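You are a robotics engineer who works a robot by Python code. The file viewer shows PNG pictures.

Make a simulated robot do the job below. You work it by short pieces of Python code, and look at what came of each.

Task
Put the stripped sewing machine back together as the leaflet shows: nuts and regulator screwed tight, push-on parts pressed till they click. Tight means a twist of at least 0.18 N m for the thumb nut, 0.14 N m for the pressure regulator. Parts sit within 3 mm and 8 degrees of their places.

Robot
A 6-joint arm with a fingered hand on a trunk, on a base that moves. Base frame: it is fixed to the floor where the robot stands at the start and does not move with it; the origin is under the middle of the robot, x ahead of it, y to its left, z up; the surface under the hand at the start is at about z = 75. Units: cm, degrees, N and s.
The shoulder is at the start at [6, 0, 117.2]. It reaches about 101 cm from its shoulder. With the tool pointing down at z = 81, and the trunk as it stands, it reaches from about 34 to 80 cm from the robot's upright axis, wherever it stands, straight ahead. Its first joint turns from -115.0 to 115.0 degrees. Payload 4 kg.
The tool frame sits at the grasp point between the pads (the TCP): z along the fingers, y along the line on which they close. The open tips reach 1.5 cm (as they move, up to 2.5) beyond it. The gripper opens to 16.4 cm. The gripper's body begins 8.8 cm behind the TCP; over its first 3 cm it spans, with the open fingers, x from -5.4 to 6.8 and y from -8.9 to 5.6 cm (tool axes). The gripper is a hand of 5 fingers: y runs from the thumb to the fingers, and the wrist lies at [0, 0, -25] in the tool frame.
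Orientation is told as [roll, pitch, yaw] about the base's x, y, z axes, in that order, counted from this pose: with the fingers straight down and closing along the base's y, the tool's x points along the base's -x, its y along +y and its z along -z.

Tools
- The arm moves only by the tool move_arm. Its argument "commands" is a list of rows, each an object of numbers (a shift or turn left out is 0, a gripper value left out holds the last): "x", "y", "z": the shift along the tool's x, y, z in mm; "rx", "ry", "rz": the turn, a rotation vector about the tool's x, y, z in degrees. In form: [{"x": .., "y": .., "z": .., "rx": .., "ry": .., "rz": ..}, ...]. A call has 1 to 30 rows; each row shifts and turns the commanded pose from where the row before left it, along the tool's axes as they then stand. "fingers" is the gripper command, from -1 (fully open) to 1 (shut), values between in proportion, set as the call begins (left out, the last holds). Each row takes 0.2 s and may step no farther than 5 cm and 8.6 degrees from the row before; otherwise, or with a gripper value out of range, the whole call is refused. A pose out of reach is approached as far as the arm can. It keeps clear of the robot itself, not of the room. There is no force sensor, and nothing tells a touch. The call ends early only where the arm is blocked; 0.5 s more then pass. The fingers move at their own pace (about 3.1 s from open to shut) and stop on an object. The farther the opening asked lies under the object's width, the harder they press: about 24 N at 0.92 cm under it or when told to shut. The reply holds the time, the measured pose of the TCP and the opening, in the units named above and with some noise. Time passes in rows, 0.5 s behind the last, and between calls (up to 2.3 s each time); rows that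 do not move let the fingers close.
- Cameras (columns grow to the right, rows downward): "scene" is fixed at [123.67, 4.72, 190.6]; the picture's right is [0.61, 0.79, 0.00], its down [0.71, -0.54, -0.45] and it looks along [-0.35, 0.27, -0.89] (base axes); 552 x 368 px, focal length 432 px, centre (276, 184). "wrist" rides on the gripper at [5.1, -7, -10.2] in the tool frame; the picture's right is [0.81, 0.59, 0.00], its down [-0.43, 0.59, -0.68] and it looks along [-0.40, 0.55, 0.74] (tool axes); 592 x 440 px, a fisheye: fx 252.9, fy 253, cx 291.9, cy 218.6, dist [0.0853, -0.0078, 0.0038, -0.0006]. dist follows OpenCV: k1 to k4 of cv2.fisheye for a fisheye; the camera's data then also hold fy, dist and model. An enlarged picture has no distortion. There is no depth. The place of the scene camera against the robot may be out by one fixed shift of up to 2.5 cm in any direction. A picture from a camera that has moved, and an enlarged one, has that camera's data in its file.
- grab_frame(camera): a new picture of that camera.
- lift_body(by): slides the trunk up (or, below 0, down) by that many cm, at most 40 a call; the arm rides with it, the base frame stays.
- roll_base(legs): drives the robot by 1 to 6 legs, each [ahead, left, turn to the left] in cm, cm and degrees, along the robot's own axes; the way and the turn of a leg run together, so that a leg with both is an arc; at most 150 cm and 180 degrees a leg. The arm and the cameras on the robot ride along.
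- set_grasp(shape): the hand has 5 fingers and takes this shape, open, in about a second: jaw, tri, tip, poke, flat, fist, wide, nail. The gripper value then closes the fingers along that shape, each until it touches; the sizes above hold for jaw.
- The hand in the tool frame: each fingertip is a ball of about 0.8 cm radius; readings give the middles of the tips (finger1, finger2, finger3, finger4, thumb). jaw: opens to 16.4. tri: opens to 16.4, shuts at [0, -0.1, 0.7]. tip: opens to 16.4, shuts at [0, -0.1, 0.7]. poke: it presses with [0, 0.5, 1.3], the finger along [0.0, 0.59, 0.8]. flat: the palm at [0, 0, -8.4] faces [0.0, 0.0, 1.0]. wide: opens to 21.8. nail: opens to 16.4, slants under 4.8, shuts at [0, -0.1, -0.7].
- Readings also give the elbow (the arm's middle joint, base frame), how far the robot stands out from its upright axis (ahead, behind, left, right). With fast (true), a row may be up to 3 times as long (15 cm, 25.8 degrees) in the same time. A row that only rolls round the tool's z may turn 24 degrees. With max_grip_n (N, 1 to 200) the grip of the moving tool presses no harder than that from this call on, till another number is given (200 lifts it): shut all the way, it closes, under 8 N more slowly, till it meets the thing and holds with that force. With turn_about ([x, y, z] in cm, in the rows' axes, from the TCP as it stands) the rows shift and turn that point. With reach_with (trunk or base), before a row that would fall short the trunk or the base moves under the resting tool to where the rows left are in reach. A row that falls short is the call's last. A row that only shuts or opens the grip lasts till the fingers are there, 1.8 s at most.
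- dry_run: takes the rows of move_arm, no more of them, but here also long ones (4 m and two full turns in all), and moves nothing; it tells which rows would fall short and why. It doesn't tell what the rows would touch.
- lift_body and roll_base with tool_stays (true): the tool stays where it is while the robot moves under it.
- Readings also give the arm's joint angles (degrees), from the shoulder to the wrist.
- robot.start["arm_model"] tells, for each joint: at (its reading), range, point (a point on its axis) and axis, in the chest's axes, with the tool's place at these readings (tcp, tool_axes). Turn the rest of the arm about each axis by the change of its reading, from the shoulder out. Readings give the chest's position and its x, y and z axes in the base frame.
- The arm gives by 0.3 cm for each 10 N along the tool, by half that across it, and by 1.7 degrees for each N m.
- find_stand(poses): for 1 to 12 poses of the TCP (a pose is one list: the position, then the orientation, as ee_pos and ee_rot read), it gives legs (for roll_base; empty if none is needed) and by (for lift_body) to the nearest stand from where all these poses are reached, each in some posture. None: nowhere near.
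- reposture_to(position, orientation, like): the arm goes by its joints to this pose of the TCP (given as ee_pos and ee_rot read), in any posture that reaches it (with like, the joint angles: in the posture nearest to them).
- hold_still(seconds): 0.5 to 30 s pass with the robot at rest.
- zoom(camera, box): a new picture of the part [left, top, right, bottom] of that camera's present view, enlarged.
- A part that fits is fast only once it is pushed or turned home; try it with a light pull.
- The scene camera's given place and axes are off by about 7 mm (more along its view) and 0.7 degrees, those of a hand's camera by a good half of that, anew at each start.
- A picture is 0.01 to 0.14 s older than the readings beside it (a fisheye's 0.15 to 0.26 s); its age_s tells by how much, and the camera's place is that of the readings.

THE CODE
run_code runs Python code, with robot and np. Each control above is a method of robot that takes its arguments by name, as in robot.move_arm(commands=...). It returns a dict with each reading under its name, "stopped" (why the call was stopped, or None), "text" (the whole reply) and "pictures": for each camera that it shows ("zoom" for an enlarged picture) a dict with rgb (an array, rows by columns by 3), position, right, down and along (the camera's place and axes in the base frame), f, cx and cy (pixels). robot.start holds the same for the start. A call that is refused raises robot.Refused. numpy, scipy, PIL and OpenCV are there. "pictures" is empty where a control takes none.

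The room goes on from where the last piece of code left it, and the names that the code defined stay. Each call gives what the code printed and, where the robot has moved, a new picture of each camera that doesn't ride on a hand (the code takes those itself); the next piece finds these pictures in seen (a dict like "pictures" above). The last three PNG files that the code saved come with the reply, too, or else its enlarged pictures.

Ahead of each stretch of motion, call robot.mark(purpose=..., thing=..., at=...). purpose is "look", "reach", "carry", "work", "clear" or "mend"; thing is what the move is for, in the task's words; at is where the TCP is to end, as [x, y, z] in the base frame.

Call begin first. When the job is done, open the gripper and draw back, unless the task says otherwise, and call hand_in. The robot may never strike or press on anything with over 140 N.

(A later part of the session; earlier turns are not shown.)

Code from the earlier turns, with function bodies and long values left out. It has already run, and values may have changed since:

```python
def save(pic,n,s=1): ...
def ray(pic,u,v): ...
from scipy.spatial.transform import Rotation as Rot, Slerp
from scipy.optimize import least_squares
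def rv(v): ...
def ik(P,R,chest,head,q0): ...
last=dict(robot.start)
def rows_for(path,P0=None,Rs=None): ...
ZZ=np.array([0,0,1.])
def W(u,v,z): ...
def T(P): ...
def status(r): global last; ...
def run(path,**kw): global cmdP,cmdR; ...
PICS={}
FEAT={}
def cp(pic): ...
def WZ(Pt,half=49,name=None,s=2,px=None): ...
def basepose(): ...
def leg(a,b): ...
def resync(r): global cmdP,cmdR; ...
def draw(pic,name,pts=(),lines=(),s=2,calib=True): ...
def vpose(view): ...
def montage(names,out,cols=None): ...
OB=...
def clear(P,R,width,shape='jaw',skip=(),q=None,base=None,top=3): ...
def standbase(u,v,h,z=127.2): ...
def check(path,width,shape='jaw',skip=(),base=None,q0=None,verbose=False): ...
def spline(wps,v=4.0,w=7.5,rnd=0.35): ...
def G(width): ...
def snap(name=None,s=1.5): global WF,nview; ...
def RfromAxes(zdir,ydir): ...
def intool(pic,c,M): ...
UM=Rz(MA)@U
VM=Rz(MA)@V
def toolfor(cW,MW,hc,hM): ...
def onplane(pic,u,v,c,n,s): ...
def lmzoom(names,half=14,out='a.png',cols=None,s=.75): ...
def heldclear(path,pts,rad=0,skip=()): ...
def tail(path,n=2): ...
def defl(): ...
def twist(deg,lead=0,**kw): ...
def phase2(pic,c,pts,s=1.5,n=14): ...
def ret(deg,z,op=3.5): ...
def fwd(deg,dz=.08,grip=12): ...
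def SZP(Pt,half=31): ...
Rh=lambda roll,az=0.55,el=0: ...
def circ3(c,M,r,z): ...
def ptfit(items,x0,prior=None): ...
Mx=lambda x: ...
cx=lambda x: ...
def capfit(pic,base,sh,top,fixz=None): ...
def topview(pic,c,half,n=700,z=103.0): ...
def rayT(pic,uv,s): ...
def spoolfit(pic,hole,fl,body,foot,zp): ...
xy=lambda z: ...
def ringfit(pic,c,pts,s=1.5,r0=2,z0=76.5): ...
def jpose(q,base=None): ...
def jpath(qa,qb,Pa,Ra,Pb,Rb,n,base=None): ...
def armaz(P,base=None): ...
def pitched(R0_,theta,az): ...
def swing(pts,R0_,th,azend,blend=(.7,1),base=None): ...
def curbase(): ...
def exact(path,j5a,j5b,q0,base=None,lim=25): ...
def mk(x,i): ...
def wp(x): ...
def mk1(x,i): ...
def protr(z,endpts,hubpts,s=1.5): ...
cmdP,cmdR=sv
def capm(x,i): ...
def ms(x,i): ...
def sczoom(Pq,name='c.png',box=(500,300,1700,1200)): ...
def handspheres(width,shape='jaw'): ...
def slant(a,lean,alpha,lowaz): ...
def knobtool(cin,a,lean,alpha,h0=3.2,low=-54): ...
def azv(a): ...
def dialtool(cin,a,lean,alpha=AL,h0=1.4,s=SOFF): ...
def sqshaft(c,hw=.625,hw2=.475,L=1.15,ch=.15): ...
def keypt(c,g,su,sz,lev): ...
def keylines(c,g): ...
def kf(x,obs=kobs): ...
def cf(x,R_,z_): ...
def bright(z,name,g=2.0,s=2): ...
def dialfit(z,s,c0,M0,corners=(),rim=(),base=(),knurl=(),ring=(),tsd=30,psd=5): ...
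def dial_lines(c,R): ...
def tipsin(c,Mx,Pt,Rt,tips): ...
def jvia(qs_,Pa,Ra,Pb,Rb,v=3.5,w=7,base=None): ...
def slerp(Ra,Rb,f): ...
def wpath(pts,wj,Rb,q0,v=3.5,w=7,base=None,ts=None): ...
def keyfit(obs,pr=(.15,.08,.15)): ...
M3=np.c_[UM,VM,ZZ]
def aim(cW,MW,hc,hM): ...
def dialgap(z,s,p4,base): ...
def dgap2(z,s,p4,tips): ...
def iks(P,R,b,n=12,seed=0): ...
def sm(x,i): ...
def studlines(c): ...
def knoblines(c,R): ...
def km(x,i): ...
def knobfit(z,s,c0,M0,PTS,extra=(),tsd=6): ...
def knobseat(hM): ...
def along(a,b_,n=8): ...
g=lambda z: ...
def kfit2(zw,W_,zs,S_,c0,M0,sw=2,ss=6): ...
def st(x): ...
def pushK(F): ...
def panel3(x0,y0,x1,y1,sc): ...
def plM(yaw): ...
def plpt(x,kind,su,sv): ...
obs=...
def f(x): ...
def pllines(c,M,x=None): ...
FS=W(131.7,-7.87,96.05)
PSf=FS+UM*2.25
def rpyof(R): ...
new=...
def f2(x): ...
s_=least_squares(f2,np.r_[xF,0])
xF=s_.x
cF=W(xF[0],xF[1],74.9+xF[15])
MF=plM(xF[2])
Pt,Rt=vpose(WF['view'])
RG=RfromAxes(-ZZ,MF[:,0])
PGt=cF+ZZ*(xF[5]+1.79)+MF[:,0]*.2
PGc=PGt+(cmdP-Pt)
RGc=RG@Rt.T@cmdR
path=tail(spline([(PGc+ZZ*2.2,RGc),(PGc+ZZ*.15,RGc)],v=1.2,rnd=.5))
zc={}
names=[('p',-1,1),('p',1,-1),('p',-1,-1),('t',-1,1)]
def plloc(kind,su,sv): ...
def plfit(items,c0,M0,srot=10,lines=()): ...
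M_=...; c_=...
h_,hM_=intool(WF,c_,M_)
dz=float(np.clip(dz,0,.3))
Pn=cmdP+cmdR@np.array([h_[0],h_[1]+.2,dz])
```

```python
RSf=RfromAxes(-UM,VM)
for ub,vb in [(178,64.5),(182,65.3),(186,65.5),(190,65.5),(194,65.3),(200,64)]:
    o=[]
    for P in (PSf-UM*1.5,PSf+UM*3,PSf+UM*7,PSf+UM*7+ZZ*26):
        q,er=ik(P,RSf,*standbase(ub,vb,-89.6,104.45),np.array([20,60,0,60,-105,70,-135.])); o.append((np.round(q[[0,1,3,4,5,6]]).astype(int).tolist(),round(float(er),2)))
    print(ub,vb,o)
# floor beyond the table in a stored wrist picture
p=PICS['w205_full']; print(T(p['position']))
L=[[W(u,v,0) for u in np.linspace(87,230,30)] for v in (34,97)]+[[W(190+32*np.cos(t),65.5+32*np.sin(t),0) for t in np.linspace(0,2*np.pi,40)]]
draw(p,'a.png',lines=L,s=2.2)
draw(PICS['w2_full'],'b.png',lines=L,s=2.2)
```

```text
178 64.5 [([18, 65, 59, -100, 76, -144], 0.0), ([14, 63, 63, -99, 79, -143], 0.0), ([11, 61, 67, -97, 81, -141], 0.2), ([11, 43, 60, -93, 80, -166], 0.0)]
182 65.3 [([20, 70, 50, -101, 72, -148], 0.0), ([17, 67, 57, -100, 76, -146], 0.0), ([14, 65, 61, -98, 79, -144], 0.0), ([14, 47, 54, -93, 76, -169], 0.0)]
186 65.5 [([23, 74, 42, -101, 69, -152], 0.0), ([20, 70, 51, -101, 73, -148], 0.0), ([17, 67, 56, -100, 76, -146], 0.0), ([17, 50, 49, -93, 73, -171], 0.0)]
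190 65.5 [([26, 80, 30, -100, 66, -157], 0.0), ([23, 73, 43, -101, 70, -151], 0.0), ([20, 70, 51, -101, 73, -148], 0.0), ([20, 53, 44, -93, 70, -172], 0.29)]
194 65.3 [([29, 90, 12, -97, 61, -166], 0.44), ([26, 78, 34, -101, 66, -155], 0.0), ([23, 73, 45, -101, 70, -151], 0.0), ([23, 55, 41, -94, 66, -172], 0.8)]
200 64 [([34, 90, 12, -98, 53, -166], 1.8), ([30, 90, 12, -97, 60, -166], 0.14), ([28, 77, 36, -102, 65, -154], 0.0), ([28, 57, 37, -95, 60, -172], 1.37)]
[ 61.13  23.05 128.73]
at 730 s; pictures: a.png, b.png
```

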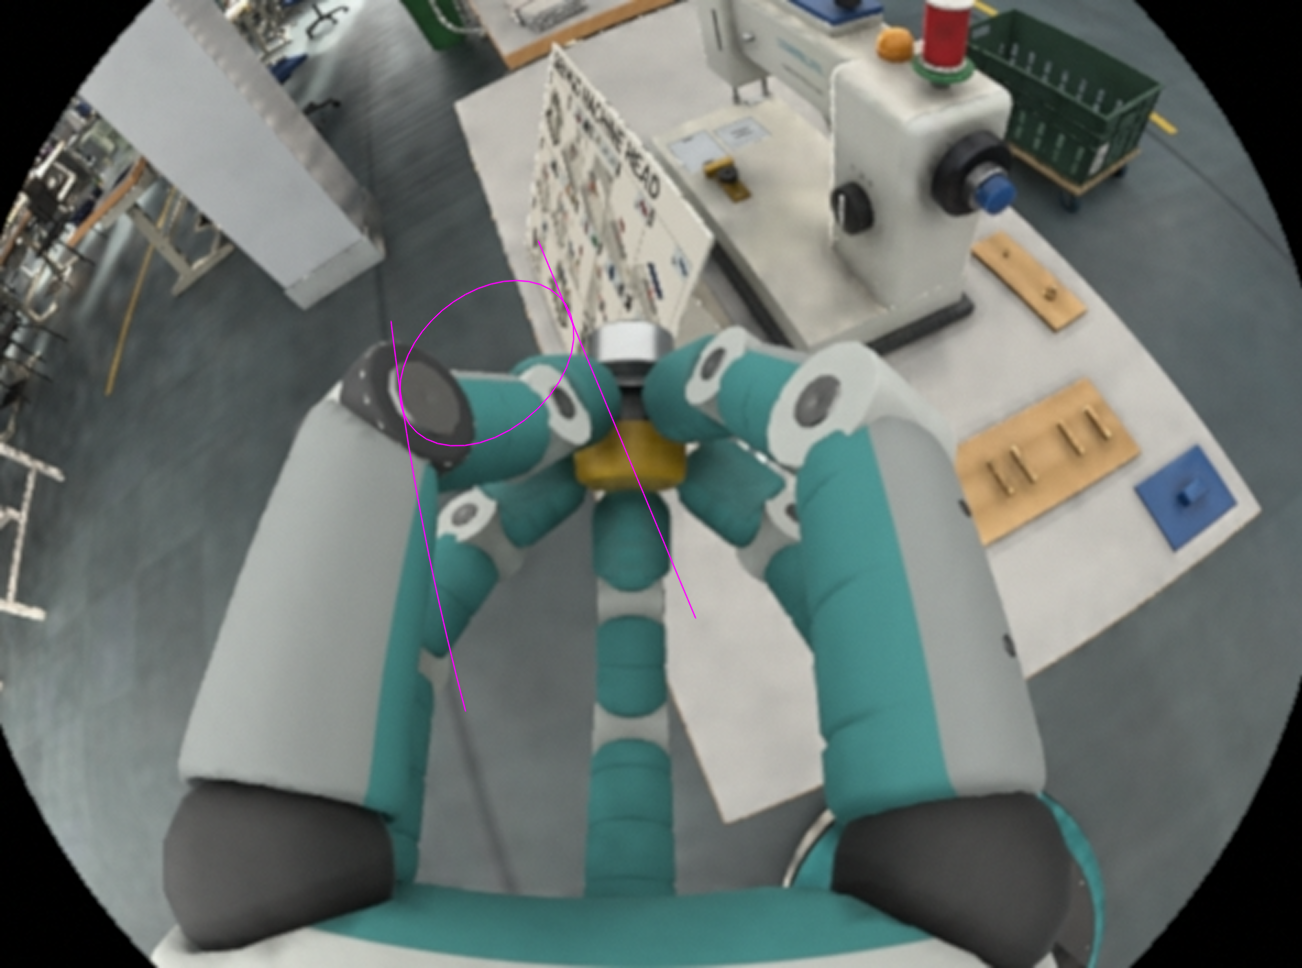

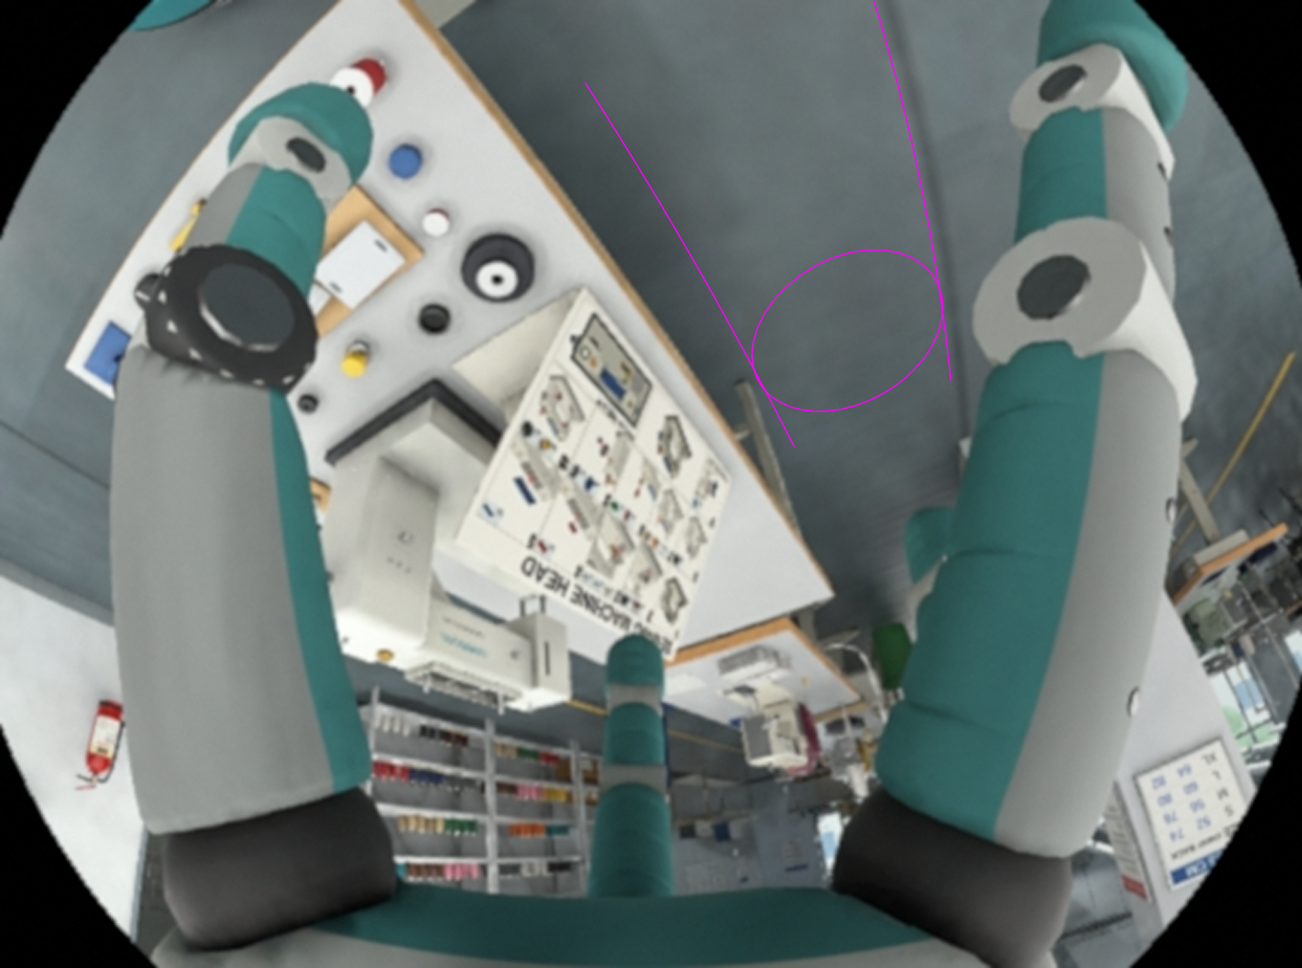

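```python
print('far foot',T(onplane(PICS['w2_full'],743,380,ZZ*0,ZZ,2.2)),T(onplane(PICS['w1_full'],683,367,ZZ*0,ZZ,2)))
robot.mark(purpose='carry',thing='face plate',at=[float(x) for x in PSf])
P0_=cmdP.copy()
path=[(P0_+ZZ*z+W(.1,.25,0)*max(0,z-1),cmdR) for z in (.15,.5,1.2,2.2,3.1,3.5,3.55)]
run(path); defl()
def plzoom(c,M,out='b.png'):
    global zc,names,ze
    zc={}; names=[('p',-1,1),('p',1,-1),('t',-1,1),('t',1,-1)]
    for i,n in enumerate(names):
        X=c+M@plloc(*n); zc[n]=WZ(X,half=14); draw(zc[n],'t%d.png'%i,pts=[X],s=1.2)
    ze=WZ(c+M@np.array([-1.2,2.2,.4]),half=110); 
    montage(['t%d.png'%i for i in range(4)],out,2)
hcF=np.array([0,-.2,2.2]); hMF=hM_.copy()
snap(); Pt,Rt=vpose(WF['view']); c0=Pt+Rt@hcF; M0=Rt@hMF
plzoom(c0,M0); draw(ze,'a.png',lines=pllines(c0,M0)[:1],s=2)
```

```text
far foot [186.81  29.34   0.  ] [188.18  29.51   0.  ]
t 731.6 stop None T [ 60.58 -23.49  80.49] err(uvz) [ 0.    0.16 -0.07] rot [0.2, 0.1, -67.8] rerr [ 0.07 -0.21 -0.08] w 1.79 q [21.4, 68.7, 0.0, 37.9, 0.1, 73.5, -111.4]
defl [ 1.9  0.6  1.3  2.3 -1. ] r [2.16 1.36 1.37 2.2  1.64] z [0.83 0.58 0.59 0.8  0.6 ] roll 0.08
at 732 s; pictures: scene, b.png, a.png
```

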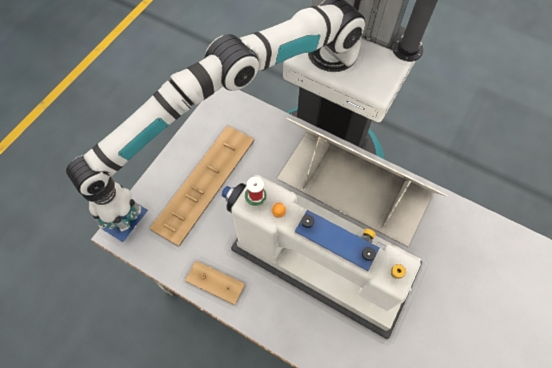

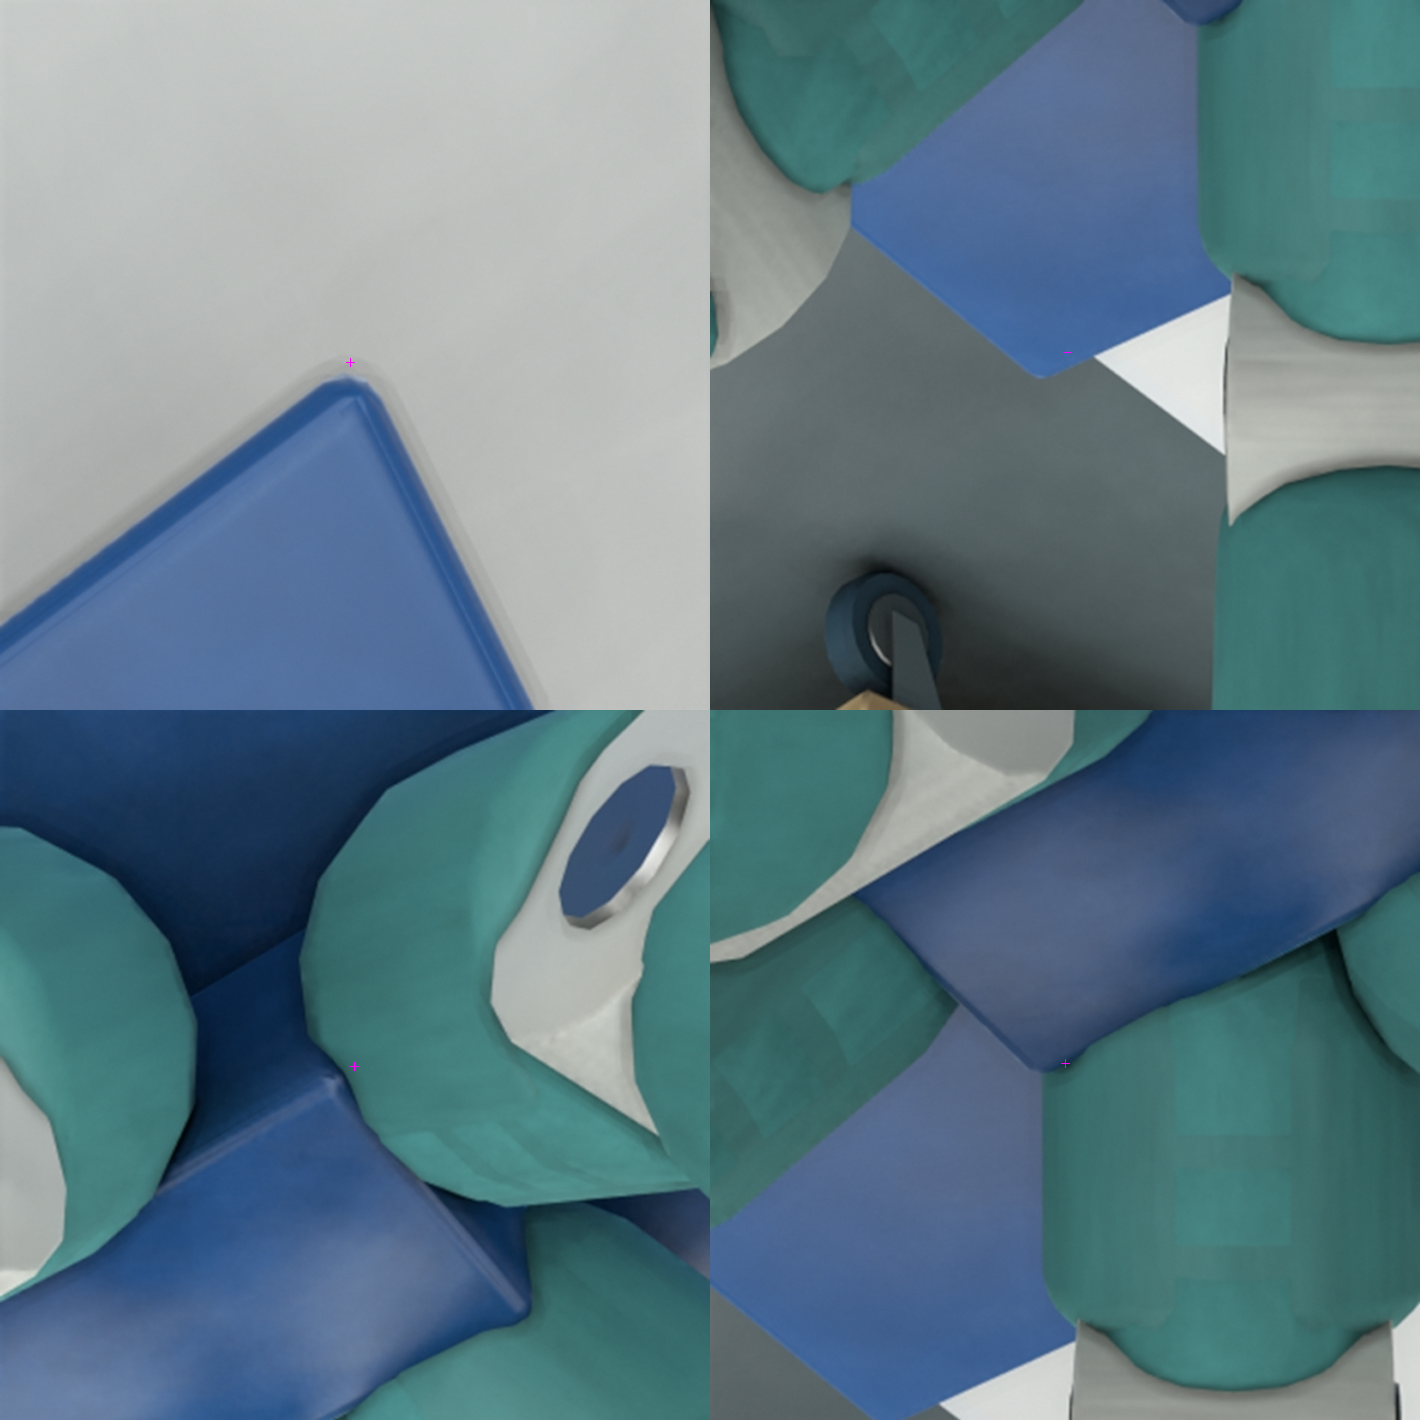

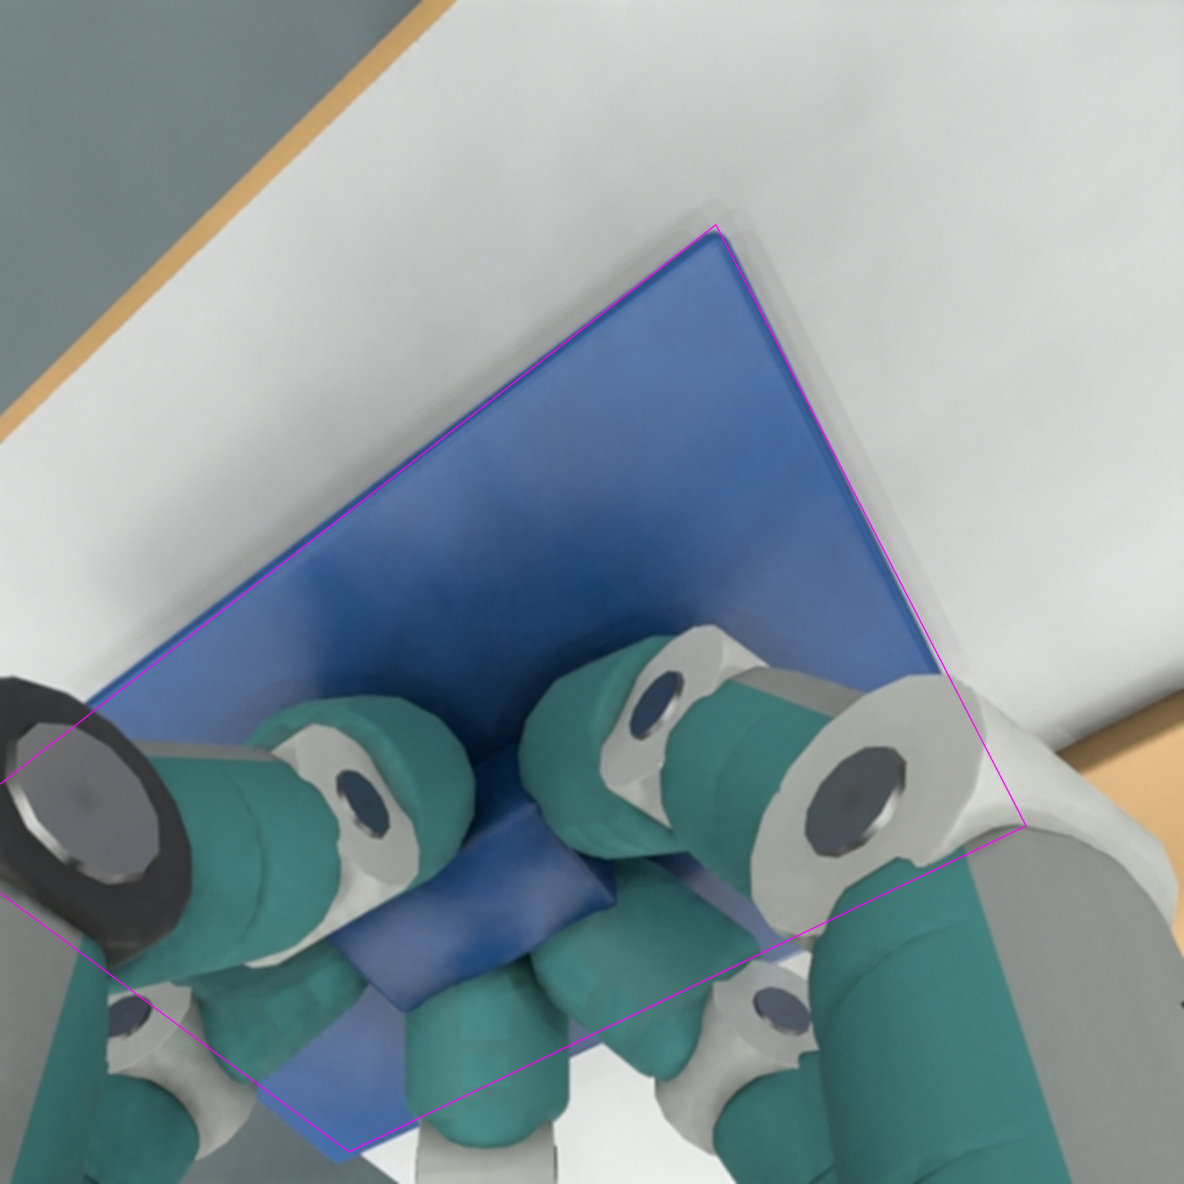

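```python
c_,M_=plfit([(zc[names[0]],1.2,[('p',-1,1,353,395),('q',-1,1,351,368)]),(zc[names[1]],1.2,[('p',1,-1,331,381)]),(zc[names[2]],1.2,[('t',-1,1,335,366),('t',1,1,530,607)]),(zc[names[3]],1.2,[('t',1,-1,333,368)])],c0,M0,lines=[(ze,2,('q',-1,-1),('q',-1,1),[(92,699)]),(ze,2,('q',-1,1),('q',1,1),[(941,672)])])
hcF,hMF=intool(WF,c_,M_); print(hcF,np.round(hMF,3))
for k in ('p_face','p_faceH'): OB.pop(k,None)
bp=basepose(); st_=(185.,65.5,bp[2]); shift=W(st_[0]-bp[0],st_[1]-bp[1],0); bE=standbase(st_[0],st_[1],st_[2],104.45)
PT_end=W(141,-1,121.5); PT=PT_end-shift
wT=np.array([-84,68,-150.])
x=least_squares(lambda x: jpose(np.r_[x[0],x[1],0,x[2],wT])[0]-PT,[15,45,55]).x; qT=np.r_[x[0],x[1],0,x[2],wT]; RT_=jpose(qT)[1]; print(np.round(qT),T(PT),T(RT_[:,2]),T(RT_[:,0]))
q0=np.array(last['joint angles'])
pts=[W(59.6,-21.8,88),W(53,-18,103),W(46,-15.5,115),PT]
wj=[[-7,72,-114],[-38,69,-127],[-68,68,-142],wT]
path,qs=wpath(pts,wj,RT_,q0,v=3.6,w=7)
corn=[hcF+hMF@plloc('q',a,b) for a in(-1,1) for b in(-1,1)]
print(len(path),heldclear(path,corn))
for (P,R),q in list(zip(path,qs))[::2]: print(T(P),np.round(q),np.round(T(R[:,2]),2),clear(P,R,1.9,'jaw',q=q,base=curbase(),top=1))
print(robot.dry_run(commands=rows_for(tail(path)))['text'])
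dr=[(PT+shift*t,RT_) for t in np.linspace(0,1,60)]
print(heldclear(dr,corn+[hcF+hMF@np.array([a,b,0]) for a in np.linspace(-3.8,3.8,5) for b in(-5.4,5.4)]),min(clear(P,R,1.9,'jaw',q=qT,base=(curbase()[0]+P-PT,curbase()[1]),top=1) for P,R in dr))
```

```text
rms 0.77 d [ 0.04 -0.06  0.09] [ 1.79 -2.56 -0.81] sd [0.01 0.01 0.02 0.35 0.31 0.08]
[-0.06 -0.16  2.11] [[-0.01  1.   -0.01]
 [ 1.    0.01 -0.05]
 [-0.05 -0.01 -1.  ]]
[  19.   32.    0.   72.  -84.   68. -150.] [ 42.65 -14.37 121.5 ] [-0.98 -0.04 -0.19] [-0.19  0.32  0.93]
18 (5.0, 'table')
[ 60.43 -23.24  82.22] [  21.   66.    0.   40.   -1.   73. -112.] [-0.02  0.   -1.  ] [(5.5, 'table', 'nail')]
[ 59.42 -21.6   88.79] [  20.   56.    0.   49.   -8.   72. -114.] [-0.14  0.   -0.99] [(12.0, 'table', 'nail')]
[ 57.44 -20.13  94.5 ] [  19.   49.    0.   55.  -18.   71. -118.] [-0.31  0.   -0.95] [(17.5, 'table', 'nail')]
[ 55.21 -18.96  99.09] [  17.   44.    0.   60.  -29.   70. -123.] [-0.47 -0.   -0.88] [(21.9, 'spool', 'forearm')]
[ 52.68 -17.87 103.55] [  17.   41.    0.   63.  -39.   69. -128.] [-0.62 -0.01 -0.79] [(22.3, 'spool', 'forearm')]
[ 50.13 -16.91 107.83] [  17.   38.    0.   66.  -50.   68. -133.] [-0.74 -0.02 -0.67] [(22.8, 'spool', 'forearm')]
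[ 47.74 -16.08 111.9 ] [  17.   36.    0.   68.  -60.   68. -138.] [-0.84 -0.02 -0.54] [(23.2, 'spool', 'forearm')]
[ 45.41 -15.3  116.1 ] [  17.   34.    0.   70.  -71.   68. -143.] [-0.92 -0.03 -0.39] [(23.9, 'spool', 'forearm')]
[ 43.19 -14.55 120.42] [  18.   33.    0.   71.  -81.   68. -149.] [-0.97 -0.04 -0.23] [(24.8, 'spool', 'forearm')]
every row is in reach
fingertips at the last pose, as now bent (base frame): [[43.8, 2.1, 123.5], [43.8, 3.4, 121.8], [44.2, 3.0, 120.3], [45.0, 1.0, 119.7], [44.9, 0.8, 122.0]]
(4.4, 'pinR') [(6.1, 'pinR', 'f4')]
at 732 s; pictures: scene
```

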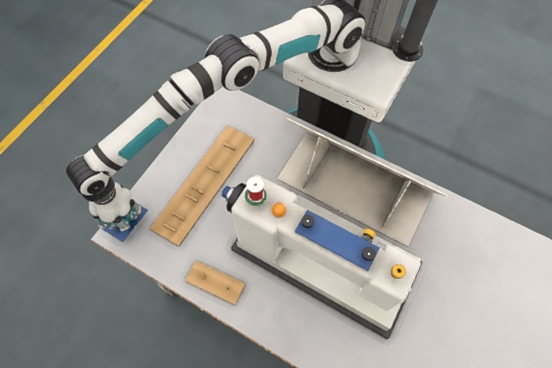

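```python
run(tail(path)); defl()
snap(); Pt,Rt=vpose(WF['view']); c0=Pt+Rt@hcF; M0=Rt@hMF
plzoom(c0,M0); save(WF,'a.png',1.5)
```

```text
t 735.9 stop None T [ 42.72 -14.4  121.54] err(uvz) [ 0.07 -0.03  0.04] rot [-59.9, 68.2, -37.8] rerr [-0.06  0.    0.13] w 1.83 q [18.9, 32.1, 0.0, 71.6, -83.8, 67.8, -150.2]
defl [ 1.9 -0.3  1.3 -0.6 -1. ] r [2.16 1.54 1.37 2.14 1.64] z [0.83 0.57 0.59 0.7  0.6 ] roll 0.03
at 736 s; pictures: scene, b.png, a.png
```

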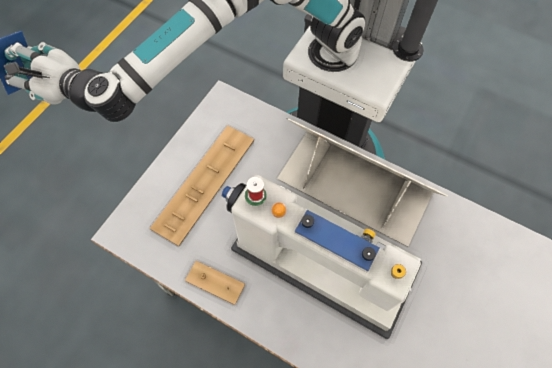

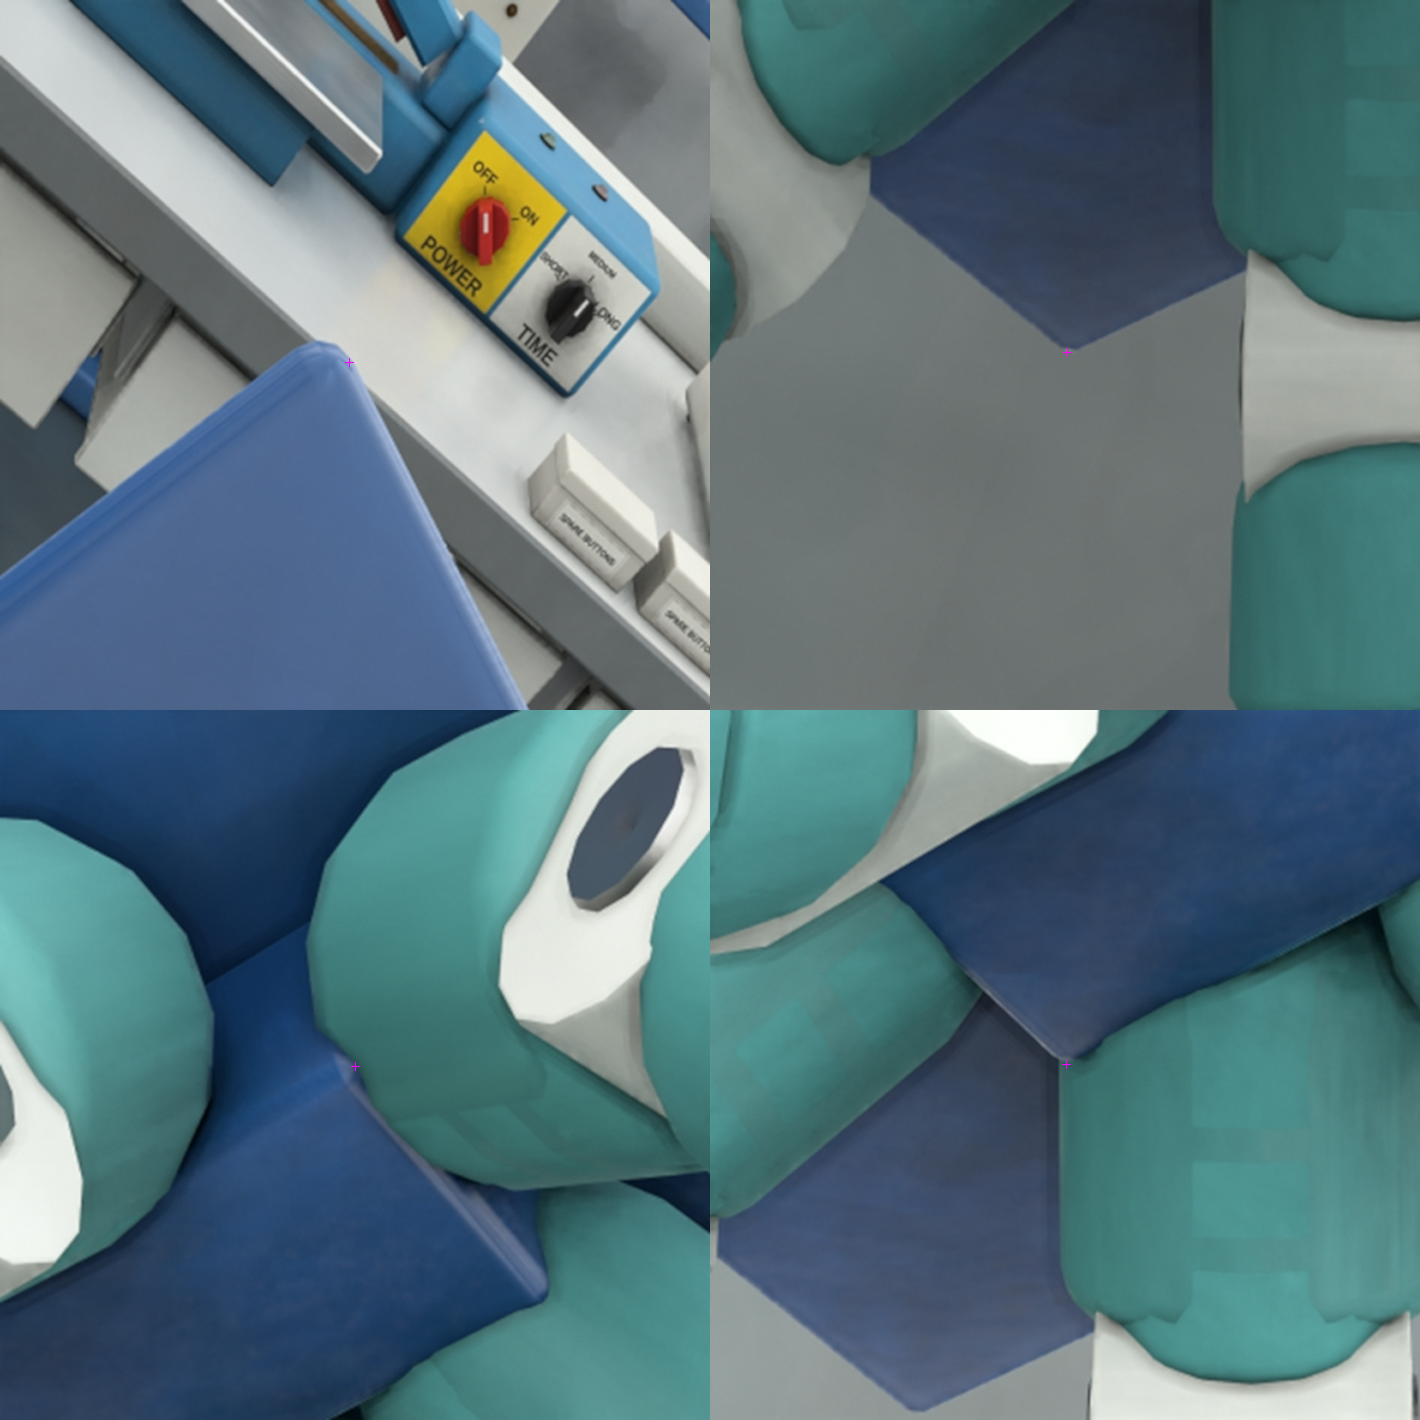

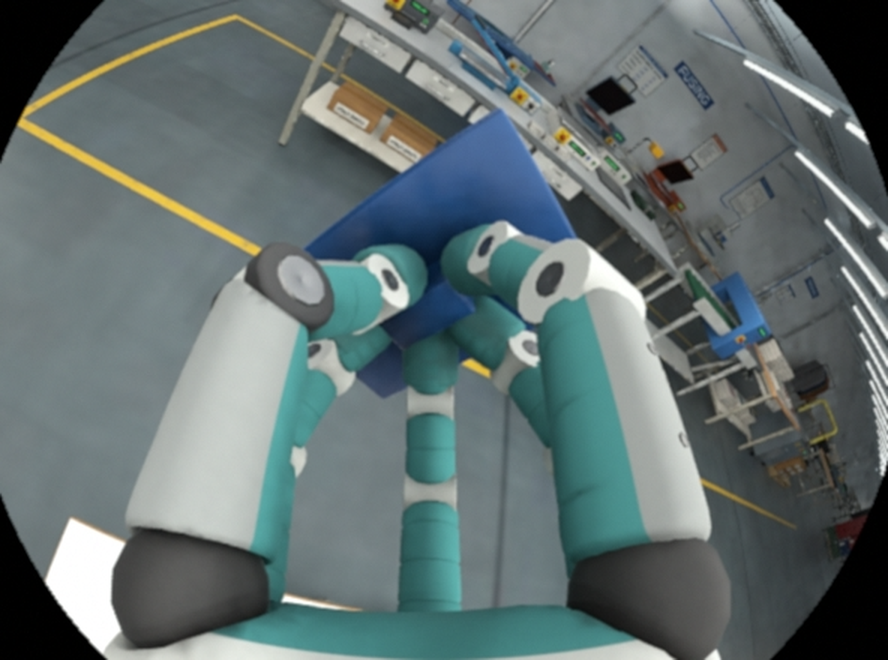

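```python
c_,M_=plfit([(zc[names[0]],1.2,[('p',-1,1,330,361),('q',-1,1,325,333)]),(zc[names[1]],1.2,[('p',1,-1,361,353)]),(zc[names[2]],1.2,[('t',-1,1,348,352),('t',1,1,547,588)]),(zc[names[3]],1.2,[('t',1,-1,355,356)])],c0,M0)
hcF,hMF=intool(WF,c_,M_); print(hcF,np.round(hMF,3)); print('lowest corner',min((c_+M_@plloc('q',a,b))[2] for a in(-1,1) for b in(-1,1)))
l=leg(basepose(),st_); print(l)
r=robot.roll_base(legs=[l]); resync(r); status(r); print(basepose(),last['chest position']); defl()
snap('a.png')
```

```text
rms 0.62 d [-0.02 -0.02 -0.01] [ 0.36 -0.05  0.32] sd [0.02 0.01 0.01 0.1  0.2  0.44]
[-0.08 -0.18  2.13] [[-0.01  1.   -0.01]
 [ 1.    0.01 -0.05]
 [-0.05 -0.01 -1.  ]]
lowest corner 114.84459032769944
[-12.678710902482285, 98.44435916241392, 0.0]
t 741.2 stop None T [140.98  -0.62 121.57] err(uvz) [0. 0. 0.] rot [-59.8, 68.1, -38.0] rerr [0. 0. 0.] w 1.83 q [19.0, 32.1, 0.0, 71.6, -83.8, 67.7, -150.2]
[184.92  65.92 -89.6 ] [148.02, 128.94, 104.39]
defl [ 1.9 -0.3  1.9 -0.6 -1. ] r [2.16 1.54 1.48 2.14 1.64] z [0.83 0.57 0.54 0.7  0.6 ] roll 0.0
at 741 s; pictures: scene, a.png
```

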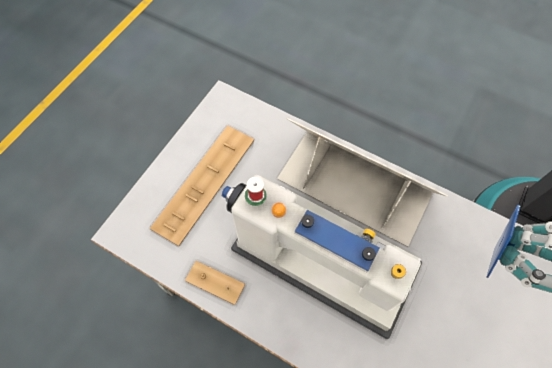

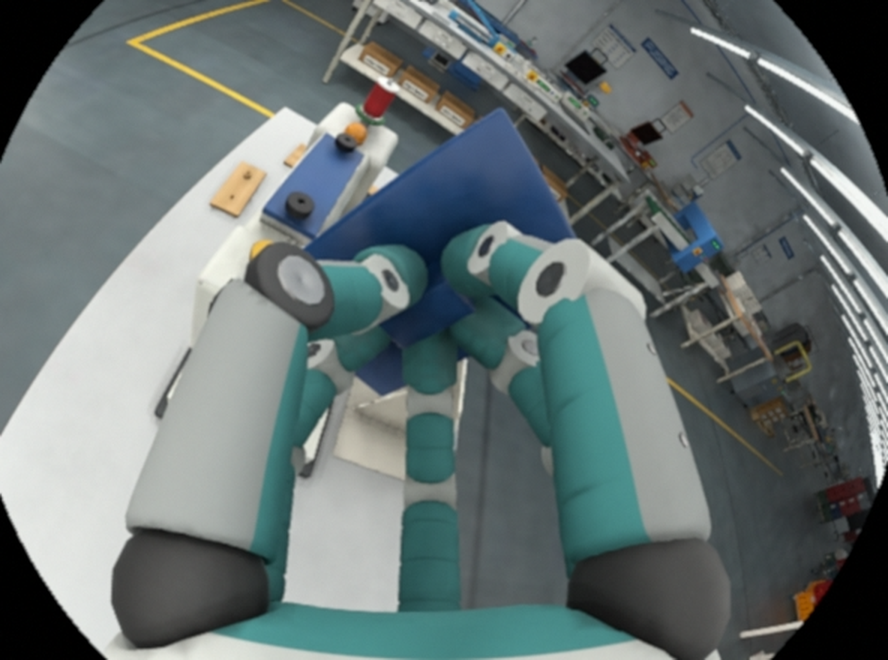

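```python
MFs=np.c_[VM,ZZ,UM]
OB['fkey']=('box',FS+UM*.65,M3,np.array([.65,.3,.95]),0)
Pseat,Rseat=toolfor(FS,MFs,hcF,hMF); print(T(Pseat),T(Rseat[:,2]))
PL=Pseat+UM*3.0+VM*5.3-ZZ*.8
qL,er=ik(PL,Rseat,*curbase(),np.array([20,60,0,60,-105,70,-135.])); print(np.round(qL),er)
qS,er=ik(Pseat-UM*1.5,Rseat,*curbase(),qL); print(np.round(qS),er)
q0=np.array(last['joint angles'])
pts=[W(140,-1.1,111),W(138.3,-1.9,101),PL]
wj=[q0[4:]+(qL[4:]-q0[4:])*t for t in (.42,.8,1)]
path,qs=wpath(pts,wj,Rseat,q0,v=3.4,w=7)
edge=[hcF+hMF@np.array([a,b,0]) for a in np.linspace(-3.85,3.85,7) for b in np.linspace(-5.45,5.45,9)]
print(len(path),heldclear(path,edge))
for (P,R),q in list(zip(path,qs)): print(T(P),np.round(q),np.round(T(R[:,2]),2),heldclear([(P,R)],edge),clear(P,R,1.9,'jaw',q=q,base=curbase(),top=1))
print(robot.dry_run(commands=rows_for(tail(path)))['text'])
print({k:T(v) for k,v in FEAT.items() if k in('CA','CB','CC','CD','stR','stA','stB')})
zs_=lmzoom(['CB','CC'],out='b.png',cols=2,s=1.2)
```

```text
[133.82  -7.57  96.15] [-1.   -0.06 -0.01]
[  22.   58.    0.   74. -106.   72. -136.] 4.703512705849607e-11
[  23.   69.    0.   51. -103.   68. -148.] 5.221673354006965e-12
9 (2.1, 'fkey')
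[140.85  -0.68 119.91] [  19.   33.    0.   73.  -85.   68. -149.] [-0.98 -0.03 -0.18] (14.1, 'reg') [(17.0, 'head', 'f4')]
[140.57  -0.8  116.59] [  19.   35.    0.   75.  -88.   69. -147.] [-0.99 -0.02 -0.15] (11.4, 'head') [(14.1, 'head', 'f4')]
[140.25  -0.96 113.27] [  19.   38.    0.   77.  -91.   69. -145.] [-0.99 -0.02 -0.13] (8.9, 'head') [(11.4, 'head', 'f4')]
[139.87  -1.17 109.97] [  19.   41.    0.   78.  -94.   70. -144.] [-0.99 -0.02 -0.11] (6.9, 'head') [(9.0, 'head', 'f4')]
[139.41  -1.44 106.67] [  19.   44.    0.   78.  -97.   70. -142.] [-1.   -0.02 -0.08] (5.9, 'head') [(6.9, 'head', 'nail')]
[138.83  -1.71 103.4 ] [  20.   48.    0.   78. -100.   71. -140.] [-1.   -0.03 -0.06] (4.3, 'fkey') [(5.6, 'head', 'nail')]
[138.09  -1.96 100.16] [  20.   52.    0.   77. -103.   71. -138.] [-1.   -0.04 -0.04] (3.4, 'fkey') [(4.8, 'head', 'nail')]
[137.23  -2.16  96.95] [  21.   56.    0.   75. -105.   72. -137.] [-1.   -0.05 -0.02] (2.5, 'fkey') [(3.9, 'head', 'nail')]
[136.77  -2.25  95.35] [  22.   58.    0.   74. -106.   72. -136.] [-1.   -0.06 -0.01] (2.1, 'fkey') [(3.5, 'head', 'nail')]
every row is in reach
fingertips at the last pose, as now bent (base frame): [[127.4, 47.4, 97.3], [126.8, 49.1, 96.2], [126.8, 49.1, 94.4], [127.6, 47.4, 93.2], [128.0, 46.6, 95.3]]
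{'stA': array([107.25,  -8.58, 106.04]), 'stB': array([121.21,  -8.47, 106.05]), 'stR': array([127.93,  -8.42, 104.43]), 'CA': array([105.74,  -5.92, 104.94]), 'CB': array([105.8 , -11.43, 104.9 ]), 'CC': array([122.69, -11.27, 104.97]), 'CD': array([122.68,  -5.74, 104.93])}
at 741 s; pictures: scene, b.png
```

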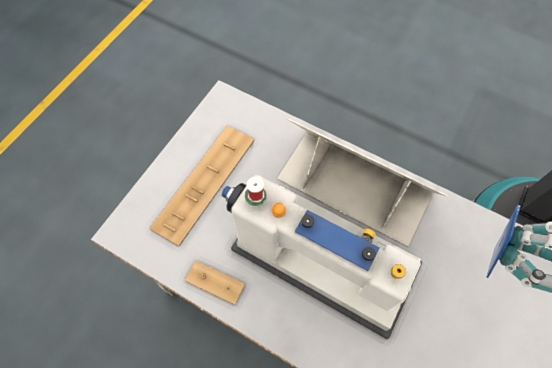

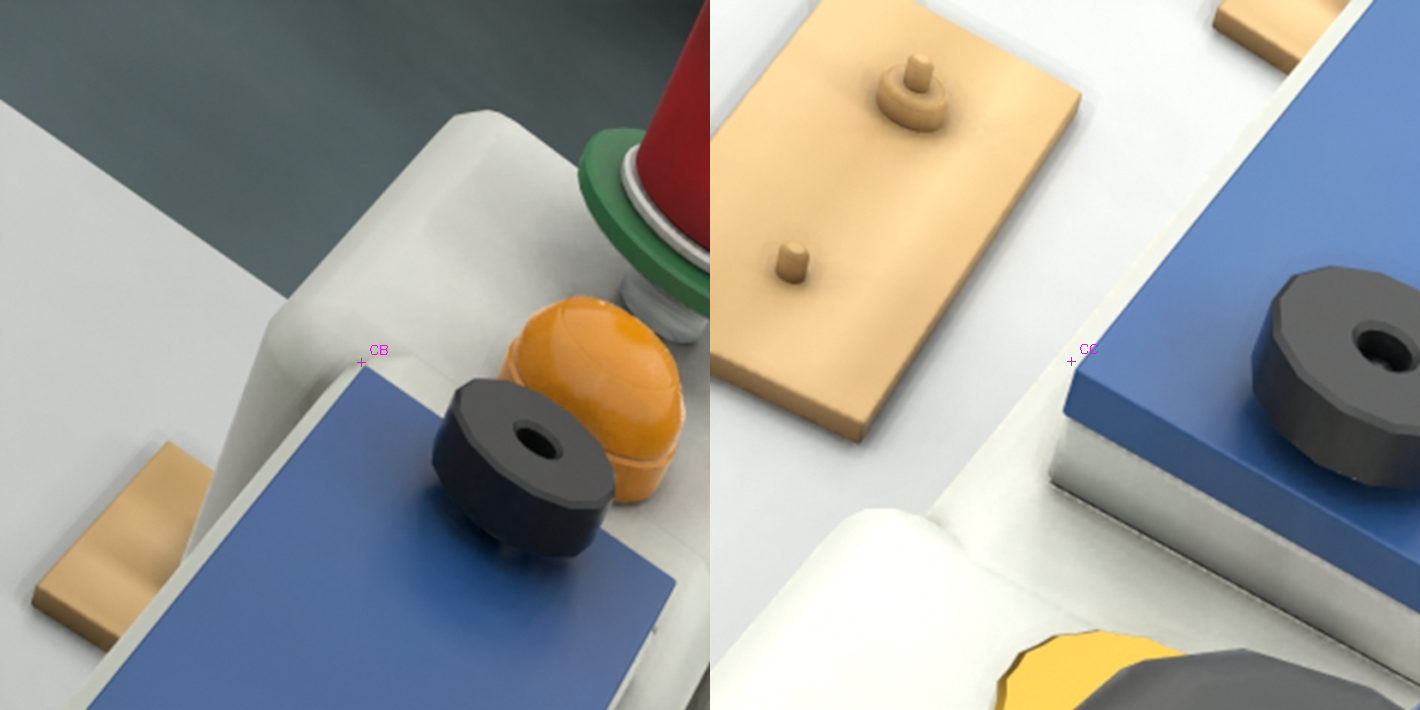

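```python
robot.mark(purpose='carry',thing='face plate',at=[float(x) for x in Pseat])
run(tail(path)); defl()
snap('a.png'); Pt,Rt=vpose(WF['view']); c0=Pt+Rt@hcF; M0=Rt@hMF
def fkeylines(F,w=.6,h=1.9,L=1.3):
    sq=[(-1,-1),(1,-1),(1,1),(-1,1),(-1,-1)]
    def box(a,b,z):
        P=[F+MFs@np.array([su*a/2,sv*b/2,z]) for su,sv in sq]; return np.concatenate([np.linspace(p,q,6) for p,q in zip(P,P[1:])])
    return [box(w,h,0),box(w,h,L),box(6.33,9.7,0)]
zq=WZ(FS+UM*.6,half=30); save(zq,'b.png',2)
zr=WZ(FS+ZZ*1.5,half=105); draw(zr,'c.png',lines=fkeylines(FS)+pllines(c0,M0)[:1],s=2)
```

```text
t 743.5 stop None T [136.72  -2.2   95.26] err(uvz) [-0.05  0.05 -0.09] rot [52.4, 89.3, 77.2] rerr [0.17 0.11 0.04] w 1.83 q [21.9, 57.9, 0.0, 74.1, -106.7, 71.7, -135.8]
defl [ 1.9 -0.3  1.9 -0.6 -1. ] r [2.16 1.54 1.48 2.14 1.64] z [0.83 0.57 0.54 0.7  0.6 ] roll -0.2
at 744 s; pictures: scene, a.png, b.png, c.png
```

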